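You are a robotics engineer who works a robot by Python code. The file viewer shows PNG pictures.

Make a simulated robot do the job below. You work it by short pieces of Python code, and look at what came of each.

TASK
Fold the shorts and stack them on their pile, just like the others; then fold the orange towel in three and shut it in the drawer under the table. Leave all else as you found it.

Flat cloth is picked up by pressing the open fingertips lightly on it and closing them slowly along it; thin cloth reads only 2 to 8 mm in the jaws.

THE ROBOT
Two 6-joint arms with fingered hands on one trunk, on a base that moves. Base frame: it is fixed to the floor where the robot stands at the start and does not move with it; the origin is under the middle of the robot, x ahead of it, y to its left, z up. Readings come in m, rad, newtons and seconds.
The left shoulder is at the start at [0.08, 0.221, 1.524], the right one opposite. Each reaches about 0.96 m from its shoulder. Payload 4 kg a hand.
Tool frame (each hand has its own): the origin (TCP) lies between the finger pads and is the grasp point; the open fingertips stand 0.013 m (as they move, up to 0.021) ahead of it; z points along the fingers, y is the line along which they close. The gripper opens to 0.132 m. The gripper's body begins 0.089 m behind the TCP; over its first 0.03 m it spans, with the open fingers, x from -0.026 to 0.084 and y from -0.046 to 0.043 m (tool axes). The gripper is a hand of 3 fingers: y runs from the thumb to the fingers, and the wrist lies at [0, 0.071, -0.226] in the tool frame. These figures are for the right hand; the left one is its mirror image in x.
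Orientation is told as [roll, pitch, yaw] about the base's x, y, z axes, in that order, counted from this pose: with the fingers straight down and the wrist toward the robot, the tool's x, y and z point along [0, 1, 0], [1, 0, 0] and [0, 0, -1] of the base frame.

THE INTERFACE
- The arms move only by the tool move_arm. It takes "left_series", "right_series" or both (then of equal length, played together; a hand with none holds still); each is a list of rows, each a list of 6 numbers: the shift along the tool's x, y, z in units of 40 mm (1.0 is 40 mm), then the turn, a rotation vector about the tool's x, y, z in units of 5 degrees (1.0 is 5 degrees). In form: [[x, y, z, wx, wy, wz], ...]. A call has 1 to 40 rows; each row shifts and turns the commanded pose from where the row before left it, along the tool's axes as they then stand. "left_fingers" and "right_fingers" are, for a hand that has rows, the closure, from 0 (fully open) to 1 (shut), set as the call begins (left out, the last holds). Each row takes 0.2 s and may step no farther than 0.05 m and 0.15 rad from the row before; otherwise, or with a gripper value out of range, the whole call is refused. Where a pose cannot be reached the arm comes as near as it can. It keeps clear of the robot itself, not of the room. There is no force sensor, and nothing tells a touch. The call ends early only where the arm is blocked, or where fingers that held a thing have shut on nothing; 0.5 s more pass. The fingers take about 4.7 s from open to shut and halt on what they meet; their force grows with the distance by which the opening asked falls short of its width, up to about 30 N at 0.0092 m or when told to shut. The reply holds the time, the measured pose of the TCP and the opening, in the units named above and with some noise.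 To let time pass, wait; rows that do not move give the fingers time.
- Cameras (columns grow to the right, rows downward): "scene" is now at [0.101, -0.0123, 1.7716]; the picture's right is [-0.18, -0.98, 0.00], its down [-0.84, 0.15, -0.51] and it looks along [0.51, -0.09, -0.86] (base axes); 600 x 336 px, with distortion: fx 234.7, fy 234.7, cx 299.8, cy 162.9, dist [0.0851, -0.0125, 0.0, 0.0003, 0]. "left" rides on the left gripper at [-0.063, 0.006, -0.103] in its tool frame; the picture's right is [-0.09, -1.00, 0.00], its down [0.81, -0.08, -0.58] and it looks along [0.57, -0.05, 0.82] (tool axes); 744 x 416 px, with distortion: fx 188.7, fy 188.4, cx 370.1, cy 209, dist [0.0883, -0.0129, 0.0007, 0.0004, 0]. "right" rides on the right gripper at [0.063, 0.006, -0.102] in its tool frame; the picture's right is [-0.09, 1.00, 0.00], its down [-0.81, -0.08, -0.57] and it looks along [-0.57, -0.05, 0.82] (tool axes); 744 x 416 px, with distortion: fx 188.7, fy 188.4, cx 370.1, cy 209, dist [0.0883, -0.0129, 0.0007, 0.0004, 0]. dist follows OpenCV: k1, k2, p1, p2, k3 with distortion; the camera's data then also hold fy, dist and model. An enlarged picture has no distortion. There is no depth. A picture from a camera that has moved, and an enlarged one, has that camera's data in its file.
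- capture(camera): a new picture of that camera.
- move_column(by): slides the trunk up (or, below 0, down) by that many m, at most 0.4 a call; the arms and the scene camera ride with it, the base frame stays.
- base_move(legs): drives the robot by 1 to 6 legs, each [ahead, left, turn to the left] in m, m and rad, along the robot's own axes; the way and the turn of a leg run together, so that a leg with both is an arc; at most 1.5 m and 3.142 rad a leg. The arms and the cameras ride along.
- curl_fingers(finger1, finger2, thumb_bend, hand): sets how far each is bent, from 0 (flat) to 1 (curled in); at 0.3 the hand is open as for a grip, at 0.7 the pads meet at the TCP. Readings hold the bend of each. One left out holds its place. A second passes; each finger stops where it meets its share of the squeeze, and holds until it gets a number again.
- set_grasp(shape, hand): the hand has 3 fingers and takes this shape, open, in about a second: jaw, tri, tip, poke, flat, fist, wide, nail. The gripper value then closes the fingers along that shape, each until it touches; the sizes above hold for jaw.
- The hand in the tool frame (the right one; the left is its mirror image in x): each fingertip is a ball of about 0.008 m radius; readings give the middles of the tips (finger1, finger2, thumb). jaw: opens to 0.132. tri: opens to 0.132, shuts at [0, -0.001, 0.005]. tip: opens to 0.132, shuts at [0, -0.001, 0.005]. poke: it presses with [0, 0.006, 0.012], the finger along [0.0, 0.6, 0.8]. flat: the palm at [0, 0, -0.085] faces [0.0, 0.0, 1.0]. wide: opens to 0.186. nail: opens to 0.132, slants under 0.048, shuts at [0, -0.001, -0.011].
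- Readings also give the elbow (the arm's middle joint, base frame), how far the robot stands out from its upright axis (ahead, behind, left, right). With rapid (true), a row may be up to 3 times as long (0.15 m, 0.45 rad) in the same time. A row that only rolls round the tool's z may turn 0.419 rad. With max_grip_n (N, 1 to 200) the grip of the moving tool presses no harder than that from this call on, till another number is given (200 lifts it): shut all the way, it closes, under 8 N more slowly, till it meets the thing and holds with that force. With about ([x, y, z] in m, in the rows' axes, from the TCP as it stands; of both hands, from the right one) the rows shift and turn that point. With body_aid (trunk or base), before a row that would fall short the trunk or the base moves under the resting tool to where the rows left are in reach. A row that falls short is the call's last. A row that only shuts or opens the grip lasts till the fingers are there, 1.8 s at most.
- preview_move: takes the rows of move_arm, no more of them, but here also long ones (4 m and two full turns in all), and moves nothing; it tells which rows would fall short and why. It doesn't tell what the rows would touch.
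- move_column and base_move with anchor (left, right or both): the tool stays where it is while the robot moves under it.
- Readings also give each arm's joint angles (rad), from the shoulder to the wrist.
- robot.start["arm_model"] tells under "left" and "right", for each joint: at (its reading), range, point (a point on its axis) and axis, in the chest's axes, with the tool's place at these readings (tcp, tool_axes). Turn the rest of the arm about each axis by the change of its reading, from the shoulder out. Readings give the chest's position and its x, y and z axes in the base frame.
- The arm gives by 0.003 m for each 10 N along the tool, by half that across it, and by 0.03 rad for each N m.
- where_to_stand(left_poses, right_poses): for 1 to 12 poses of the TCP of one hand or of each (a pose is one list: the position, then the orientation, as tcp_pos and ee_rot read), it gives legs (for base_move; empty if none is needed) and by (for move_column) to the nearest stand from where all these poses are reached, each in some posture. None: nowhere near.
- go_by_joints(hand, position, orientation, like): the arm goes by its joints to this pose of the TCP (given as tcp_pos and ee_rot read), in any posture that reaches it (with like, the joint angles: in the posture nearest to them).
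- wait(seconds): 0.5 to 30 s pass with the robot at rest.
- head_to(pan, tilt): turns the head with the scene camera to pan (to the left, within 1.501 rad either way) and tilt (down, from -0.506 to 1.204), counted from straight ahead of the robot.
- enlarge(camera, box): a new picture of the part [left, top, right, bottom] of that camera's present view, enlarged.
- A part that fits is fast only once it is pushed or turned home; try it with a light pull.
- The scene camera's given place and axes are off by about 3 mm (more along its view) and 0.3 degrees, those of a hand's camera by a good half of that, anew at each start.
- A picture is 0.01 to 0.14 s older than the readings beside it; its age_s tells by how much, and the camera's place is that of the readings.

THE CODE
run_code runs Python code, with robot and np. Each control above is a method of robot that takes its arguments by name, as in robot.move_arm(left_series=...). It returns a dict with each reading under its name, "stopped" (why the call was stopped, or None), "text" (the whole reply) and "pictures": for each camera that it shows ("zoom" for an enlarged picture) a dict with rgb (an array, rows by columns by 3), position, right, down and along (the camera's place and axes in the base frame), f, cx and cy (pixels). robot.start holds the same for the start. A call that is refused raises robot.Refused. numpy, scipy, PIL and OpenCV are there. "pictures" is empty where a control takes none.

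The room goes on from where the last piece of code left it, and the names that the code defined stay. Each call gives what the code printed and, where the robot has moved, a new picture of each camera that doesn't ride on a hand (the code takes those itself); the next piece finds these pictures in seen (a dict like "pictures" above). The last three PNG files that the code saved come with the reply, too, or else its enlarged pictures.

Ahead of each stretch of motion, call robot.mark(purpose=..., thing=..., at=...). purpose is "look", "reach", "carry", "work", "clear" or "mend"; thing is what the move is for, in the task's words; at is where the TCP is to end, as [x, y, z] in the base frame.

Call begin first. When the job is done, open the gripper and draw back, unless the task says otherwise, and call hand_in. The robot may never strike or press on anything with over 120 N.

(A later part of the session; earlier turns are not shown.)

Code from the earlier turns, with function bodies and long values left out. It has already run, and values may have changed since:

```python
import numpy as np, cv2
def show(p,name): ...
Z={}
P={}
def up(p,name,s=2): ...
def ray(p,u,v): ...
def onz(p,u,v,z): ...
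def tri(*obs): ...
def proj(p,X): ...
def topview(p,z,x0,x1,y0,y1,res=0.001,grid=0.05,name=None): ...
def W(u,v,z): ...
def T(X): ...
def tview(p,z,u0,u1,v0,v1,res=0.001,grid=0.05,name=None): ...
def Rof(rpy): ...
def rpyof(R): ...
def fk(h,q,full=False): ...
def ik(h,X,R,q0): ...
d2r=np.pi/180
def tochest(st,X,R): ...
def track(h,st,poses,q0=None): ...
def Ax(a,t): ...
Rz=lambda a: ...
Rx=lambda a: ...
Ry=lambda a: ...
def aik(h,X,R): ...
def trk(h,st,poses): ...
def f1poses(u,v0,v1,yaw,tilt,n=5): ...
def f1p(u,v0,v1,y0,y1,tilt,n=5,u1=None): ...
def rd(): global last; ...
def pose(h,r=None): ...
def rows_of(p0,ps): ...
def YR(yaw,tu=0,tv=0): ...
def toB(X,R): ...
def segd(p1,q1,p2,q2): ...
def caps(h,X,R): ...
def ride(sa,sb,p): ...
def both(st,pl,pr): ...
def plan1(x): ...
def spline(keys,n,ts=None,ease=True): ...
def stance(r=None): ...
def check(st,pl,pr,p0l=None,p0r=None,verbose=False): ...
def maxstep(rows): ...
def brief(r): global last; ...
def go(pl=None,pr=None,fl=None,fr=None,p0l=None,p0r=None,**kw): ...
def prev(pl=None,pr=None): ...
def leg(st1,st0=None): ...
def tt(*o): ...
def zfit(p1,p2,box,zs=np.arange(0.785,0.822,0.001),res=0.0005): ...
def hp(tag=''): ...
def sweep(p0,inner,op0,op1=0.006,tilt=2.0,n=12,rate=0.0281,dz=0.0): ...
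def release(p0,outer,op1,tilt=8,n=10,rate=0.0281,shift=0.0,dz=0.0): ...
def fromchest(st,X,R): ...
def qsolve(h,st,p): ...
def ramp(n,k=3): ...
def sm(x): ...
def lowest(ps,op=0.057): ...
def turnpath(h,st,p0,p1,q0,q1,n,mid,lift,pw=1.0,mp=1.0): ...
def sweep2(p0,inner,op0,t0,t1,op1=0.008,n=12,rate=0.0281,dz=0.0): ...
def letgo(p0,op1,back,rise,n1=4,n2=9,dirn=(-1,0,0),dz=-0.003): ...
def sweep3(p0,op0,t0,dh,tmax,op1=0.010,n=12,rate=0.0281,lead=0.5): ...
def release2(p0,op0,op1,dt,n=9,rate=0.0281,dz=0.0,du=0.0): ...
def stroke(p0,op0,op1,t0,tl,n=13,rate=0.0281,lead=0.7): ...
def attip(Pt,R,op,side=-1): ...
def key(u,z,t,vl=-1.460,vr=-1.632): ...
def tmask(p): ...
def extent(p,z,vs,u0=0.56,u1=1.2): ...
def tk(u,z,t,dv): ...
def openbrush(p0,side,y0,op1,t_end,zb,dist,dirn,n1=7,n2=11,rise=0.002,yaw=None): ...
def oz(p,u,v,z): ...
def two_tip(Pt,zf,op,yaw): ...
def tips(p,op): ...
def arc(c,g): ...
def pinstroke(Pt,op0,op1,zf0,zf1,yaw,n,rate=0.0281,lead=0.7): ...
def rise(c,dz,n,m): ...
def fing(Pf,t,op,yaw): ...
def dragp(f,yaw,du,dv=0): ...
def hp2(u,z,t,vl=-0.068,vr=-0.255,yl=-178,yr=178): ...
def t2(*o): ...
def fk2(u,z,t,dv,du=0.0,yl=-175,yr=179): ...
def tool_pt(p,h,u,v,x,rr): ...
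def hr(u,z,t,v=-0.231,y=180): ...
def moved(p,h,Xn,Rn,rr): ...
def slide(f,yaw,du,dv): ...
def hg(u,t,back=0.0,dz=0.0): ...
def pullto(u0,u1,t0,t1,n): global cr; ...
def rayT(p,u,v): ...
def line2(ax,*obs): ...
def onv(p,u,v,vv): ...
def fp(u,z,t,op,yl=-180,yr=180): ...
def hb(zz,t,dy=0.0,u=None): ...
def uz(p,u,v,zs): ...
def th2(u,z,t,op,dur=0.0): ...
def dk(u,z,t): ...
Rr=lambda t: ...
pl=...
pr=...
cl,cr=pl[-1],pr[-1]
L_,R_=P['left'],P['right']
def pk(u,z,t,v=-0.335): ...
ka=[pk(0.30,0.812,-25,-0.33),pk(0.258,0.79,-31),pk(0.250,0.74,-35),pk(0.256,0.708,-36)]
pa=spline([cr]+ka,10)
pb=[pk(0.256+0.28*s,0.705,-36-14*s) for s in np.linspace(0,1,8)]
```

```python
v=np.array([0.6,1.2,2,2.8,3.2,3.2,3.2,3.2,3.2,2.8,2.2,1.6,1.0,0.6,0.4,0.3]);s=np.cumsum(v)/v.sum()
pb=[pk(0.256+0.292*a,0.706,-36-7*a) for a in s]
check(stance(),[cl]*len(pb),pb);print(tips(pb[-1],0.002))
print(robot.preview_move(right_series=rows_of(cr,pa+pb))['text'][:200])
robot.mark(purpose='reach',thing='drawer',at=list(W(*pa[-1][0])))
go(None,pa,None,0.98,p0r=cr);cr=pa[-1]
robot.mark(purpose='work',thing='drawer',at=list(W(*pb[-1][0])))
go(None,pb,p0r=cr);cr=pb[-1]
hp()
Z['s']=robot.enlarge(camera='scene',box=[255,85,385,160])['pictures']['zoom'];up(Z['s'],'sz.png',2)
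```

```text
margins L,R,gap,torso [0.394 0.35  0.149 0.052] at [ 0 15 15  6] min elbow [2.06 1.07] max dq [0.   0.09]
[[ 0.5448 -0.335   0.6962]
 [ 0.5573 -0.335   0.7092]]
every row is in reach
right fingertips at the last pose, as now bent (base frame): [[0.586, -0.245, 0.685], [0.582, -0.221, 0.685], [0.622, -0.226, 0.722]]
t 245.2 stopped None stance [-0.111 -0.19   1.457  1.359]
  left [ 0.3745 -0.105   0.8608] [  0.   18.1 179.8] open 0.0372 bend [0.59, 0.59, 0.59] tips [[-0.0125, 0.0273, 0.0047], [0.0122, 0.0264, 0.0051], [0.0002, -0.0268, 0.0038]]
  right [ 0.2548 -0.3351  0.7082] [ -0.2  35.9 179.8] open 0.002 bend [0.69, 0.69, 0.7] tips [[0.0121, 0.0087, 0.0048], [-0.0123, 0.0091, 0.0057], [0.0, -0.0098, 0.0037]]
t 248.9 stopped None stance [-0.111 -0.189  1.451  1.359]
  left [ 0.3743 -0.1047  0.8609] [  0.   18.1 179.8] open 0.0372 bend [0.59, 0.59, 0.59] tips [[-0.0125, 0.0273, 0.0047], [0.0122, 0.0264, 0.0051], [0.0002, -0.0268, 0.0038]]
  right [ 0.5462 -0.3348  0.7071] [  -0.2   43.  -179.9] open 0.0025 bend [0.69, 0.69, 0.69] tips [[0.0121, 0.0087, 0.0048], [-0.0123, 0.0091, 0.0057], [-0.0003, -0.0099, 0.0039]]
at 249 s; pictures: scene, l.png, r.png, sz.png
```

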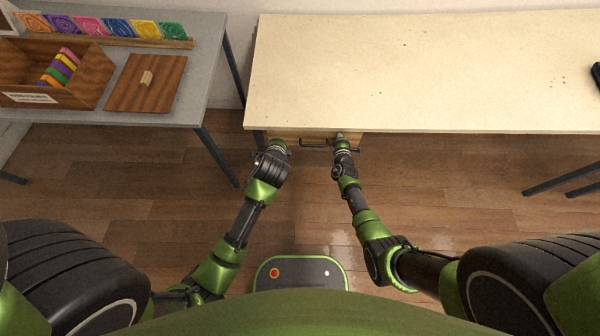

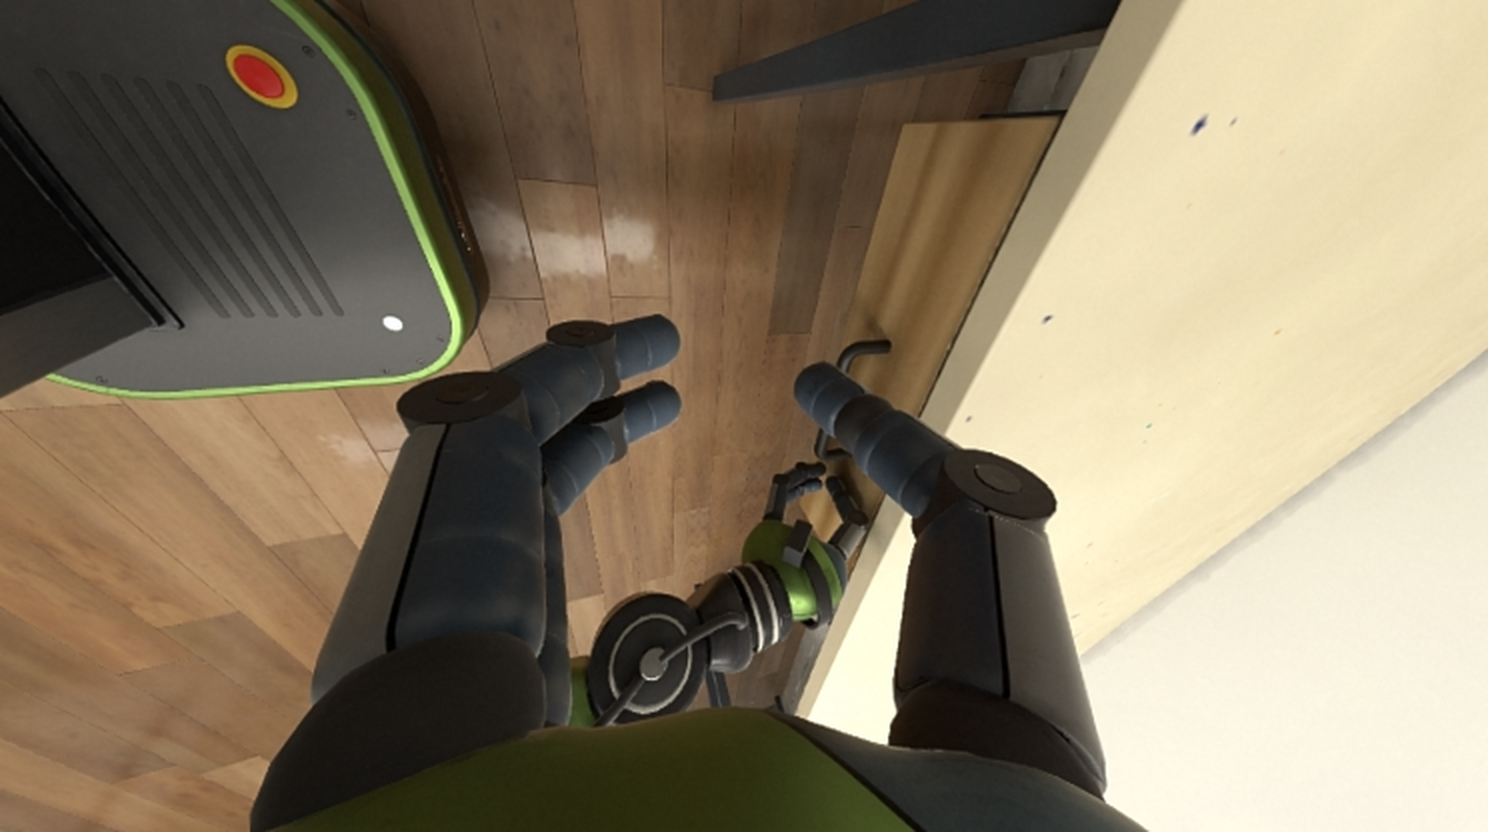

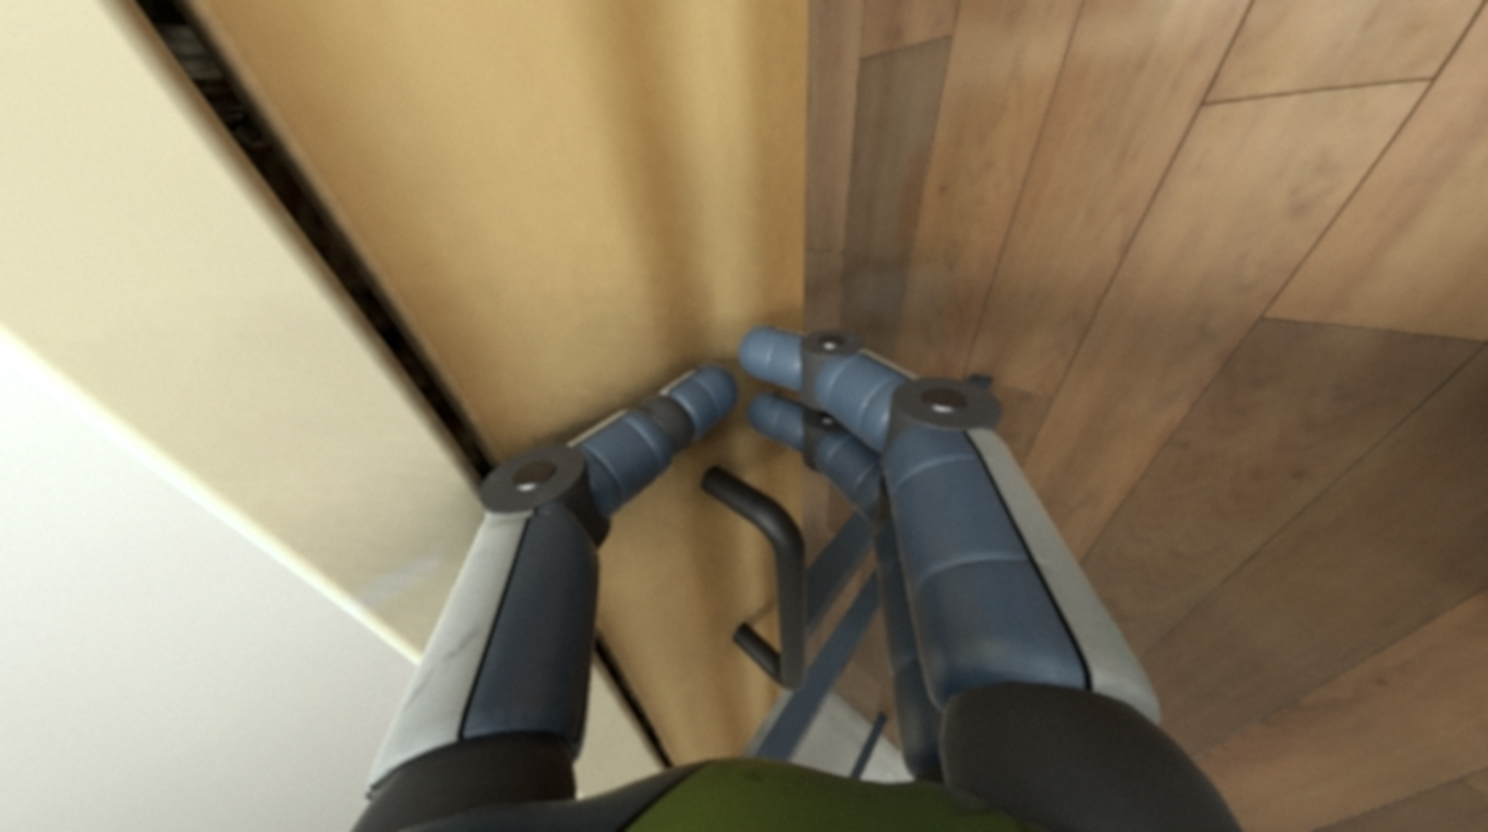

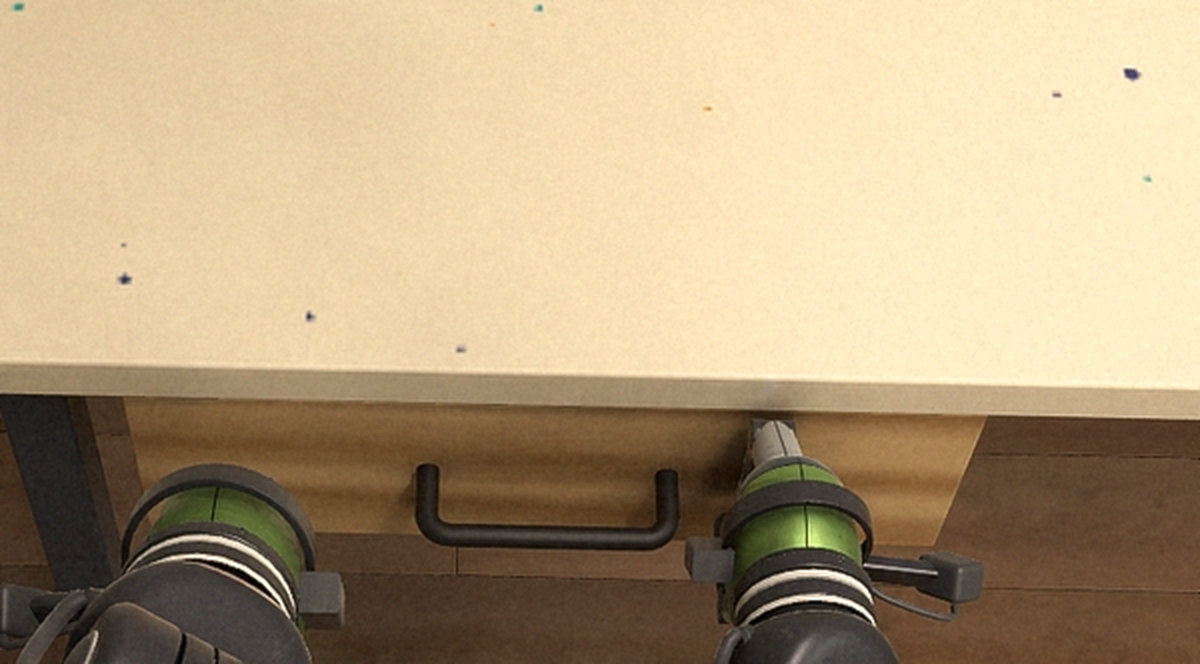

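```python
e=pk(0.385,0.86,-20,-0.34)
pr=spline([cr,pk(0.49,0.725,-42),pk(0.42,0.79,-31,-0.338),e],12)
pl=[cl]*12
check(stance(),pl,pr)
robot.mark(purpose='clear',thing='drawer',at=list(W(*e[0])))
go(pl,pr,0.0,0.0,p0l=cl,p0r=cr);cr=pr[-1]
Z['d']=robot.enlarge(camera='scene',box=[255,85,385,160])['pictures']['zoom'];up(Z['d'],'dz.png',2)
robot.mark(purpose='look',thing='shorts',at=list(W(*e[0])))
r=brief(robot.head_to(pan=-0.75,tilt=0.7))
S=robot.capture(camera='scene')['pictures']['scene'];up(S,'s.png',2)
```

```text
margins L,R,gap,torso [0.395 0.178 0.125 0.049] at [ 0 11 10  9] min elbow [2.06 1.13] max dq [0.   0.45]
t 251.7 stopped None stance [-0.11  -0.19   1.457  1.359]
  left [ 0.3748 -0.1048  0.8606] [  0.   18.1 179.8] open 0.1312 bend [0.3, 0.3, 0.3] tips [[-0.0122, 0.0733, 0.0052], [0.012, 0.0728, 0.0046], [0.0001, -0.0747, 0.0037]]
  right [ 0.3845 -0.3403  0.8595] [  0.  20. 180.] open 0.1315 bend [0.3, 0.3, 0.3] tips [[0.0121, 0.0739, 0.0051], [-0.0113, 0.0736, 0.0044], [0.0003, -0.0751, 0.0041]]
t 253.2 stopped None stance [-0.11  -0.19   1.457  1.359]
  left [ 0.3748 -0.1048  0.8606] [  0.   18.1 179.8] open 0.1312 bend [0.3, 0.3, 0.3] tips [[-0.0122, 0.0733, 0.0052], [0.012, 0.0728, 0.0046], [0.0001, -0.0747, 0.0037]]
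  right [ 0.3847 -0.3403  0.8597] [  0.   19.9 180. ] open 0.1315 bend [0.3, 0.3, 0.3] tips [[0.0121, 0.0739, 0.0051], [-0.0113, 0.0736, 0.0044], [0.0003, -0.0751, 0.0041]]
at 253 s; pictures: scene, dz.png, s.png
```

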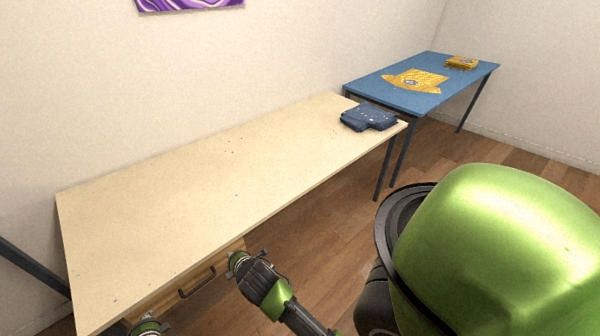

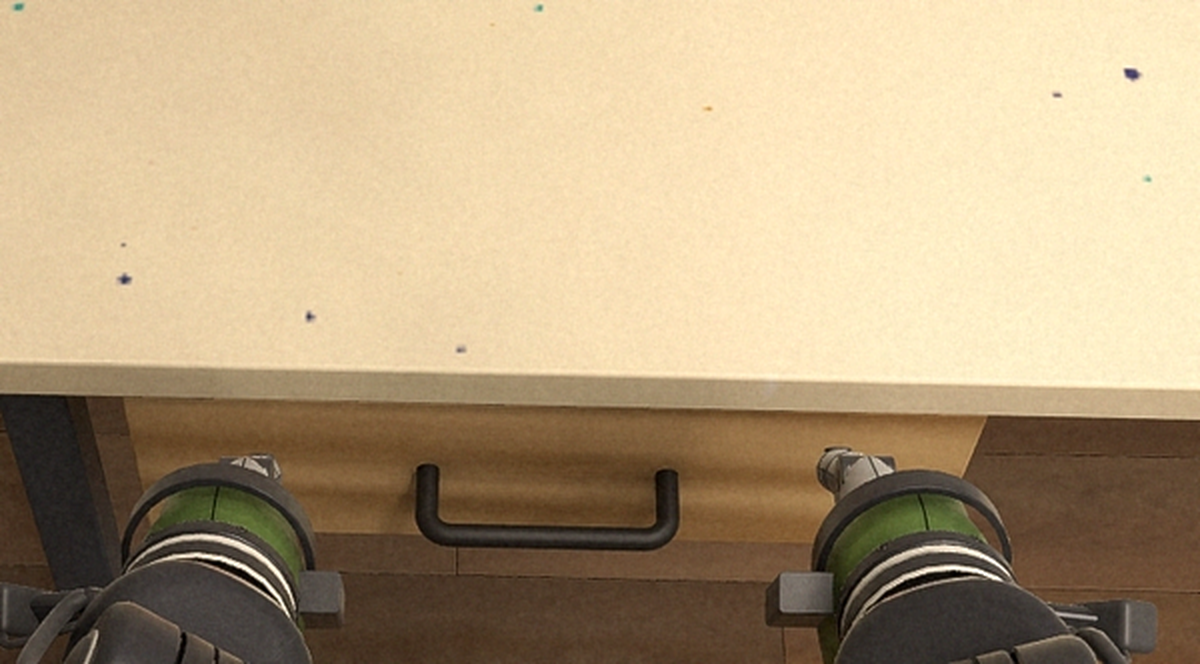

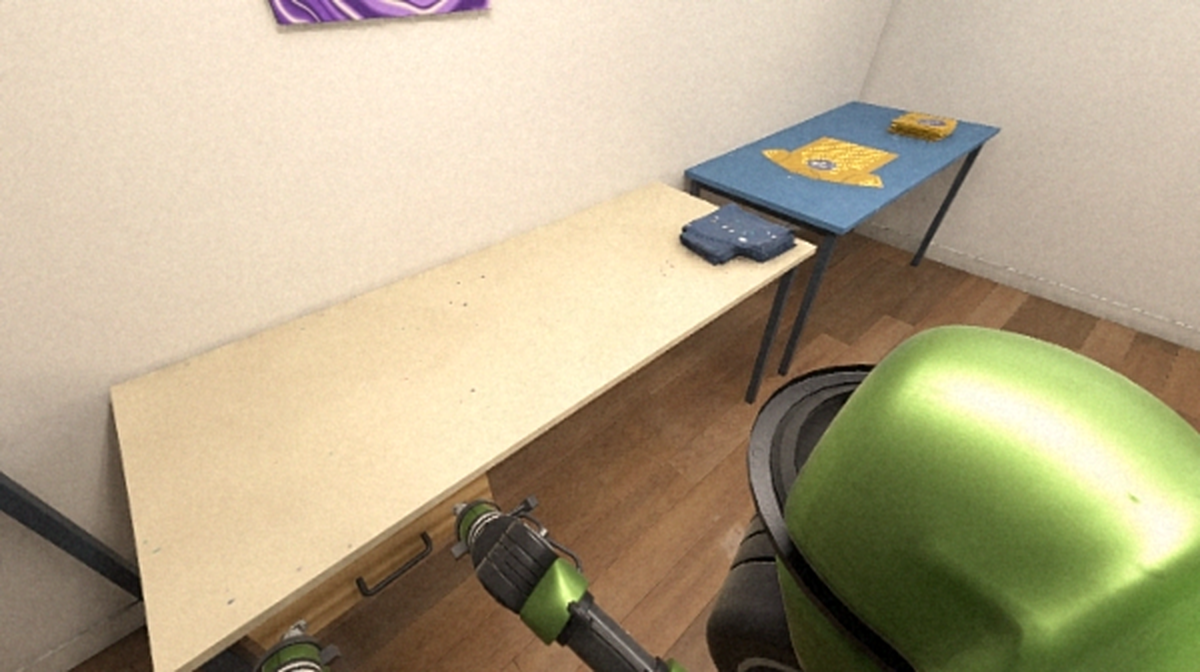

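```python
Z['p']=robot.enlarge(camera='scene',box=[320,88,420,144])['pictures']['zoom'];up(Z['p'],'pz.png',2)
```

```text
at 253 s; pictures: pz.png
```

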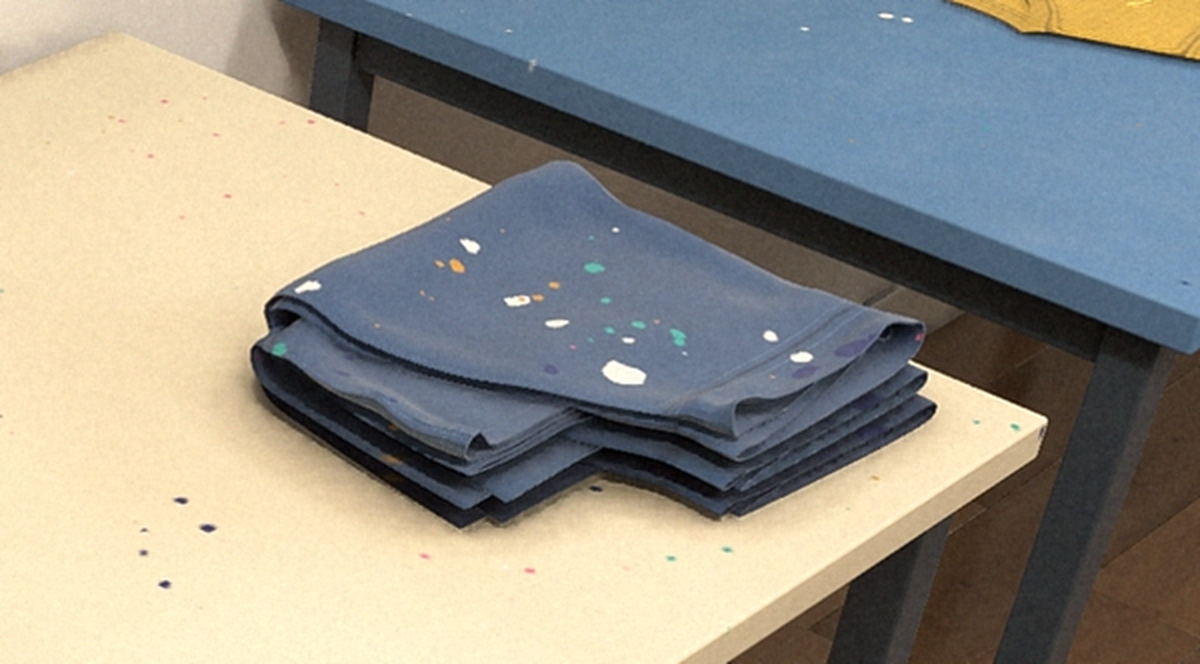

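Request:
hand_in()

```text
Handed in.
```

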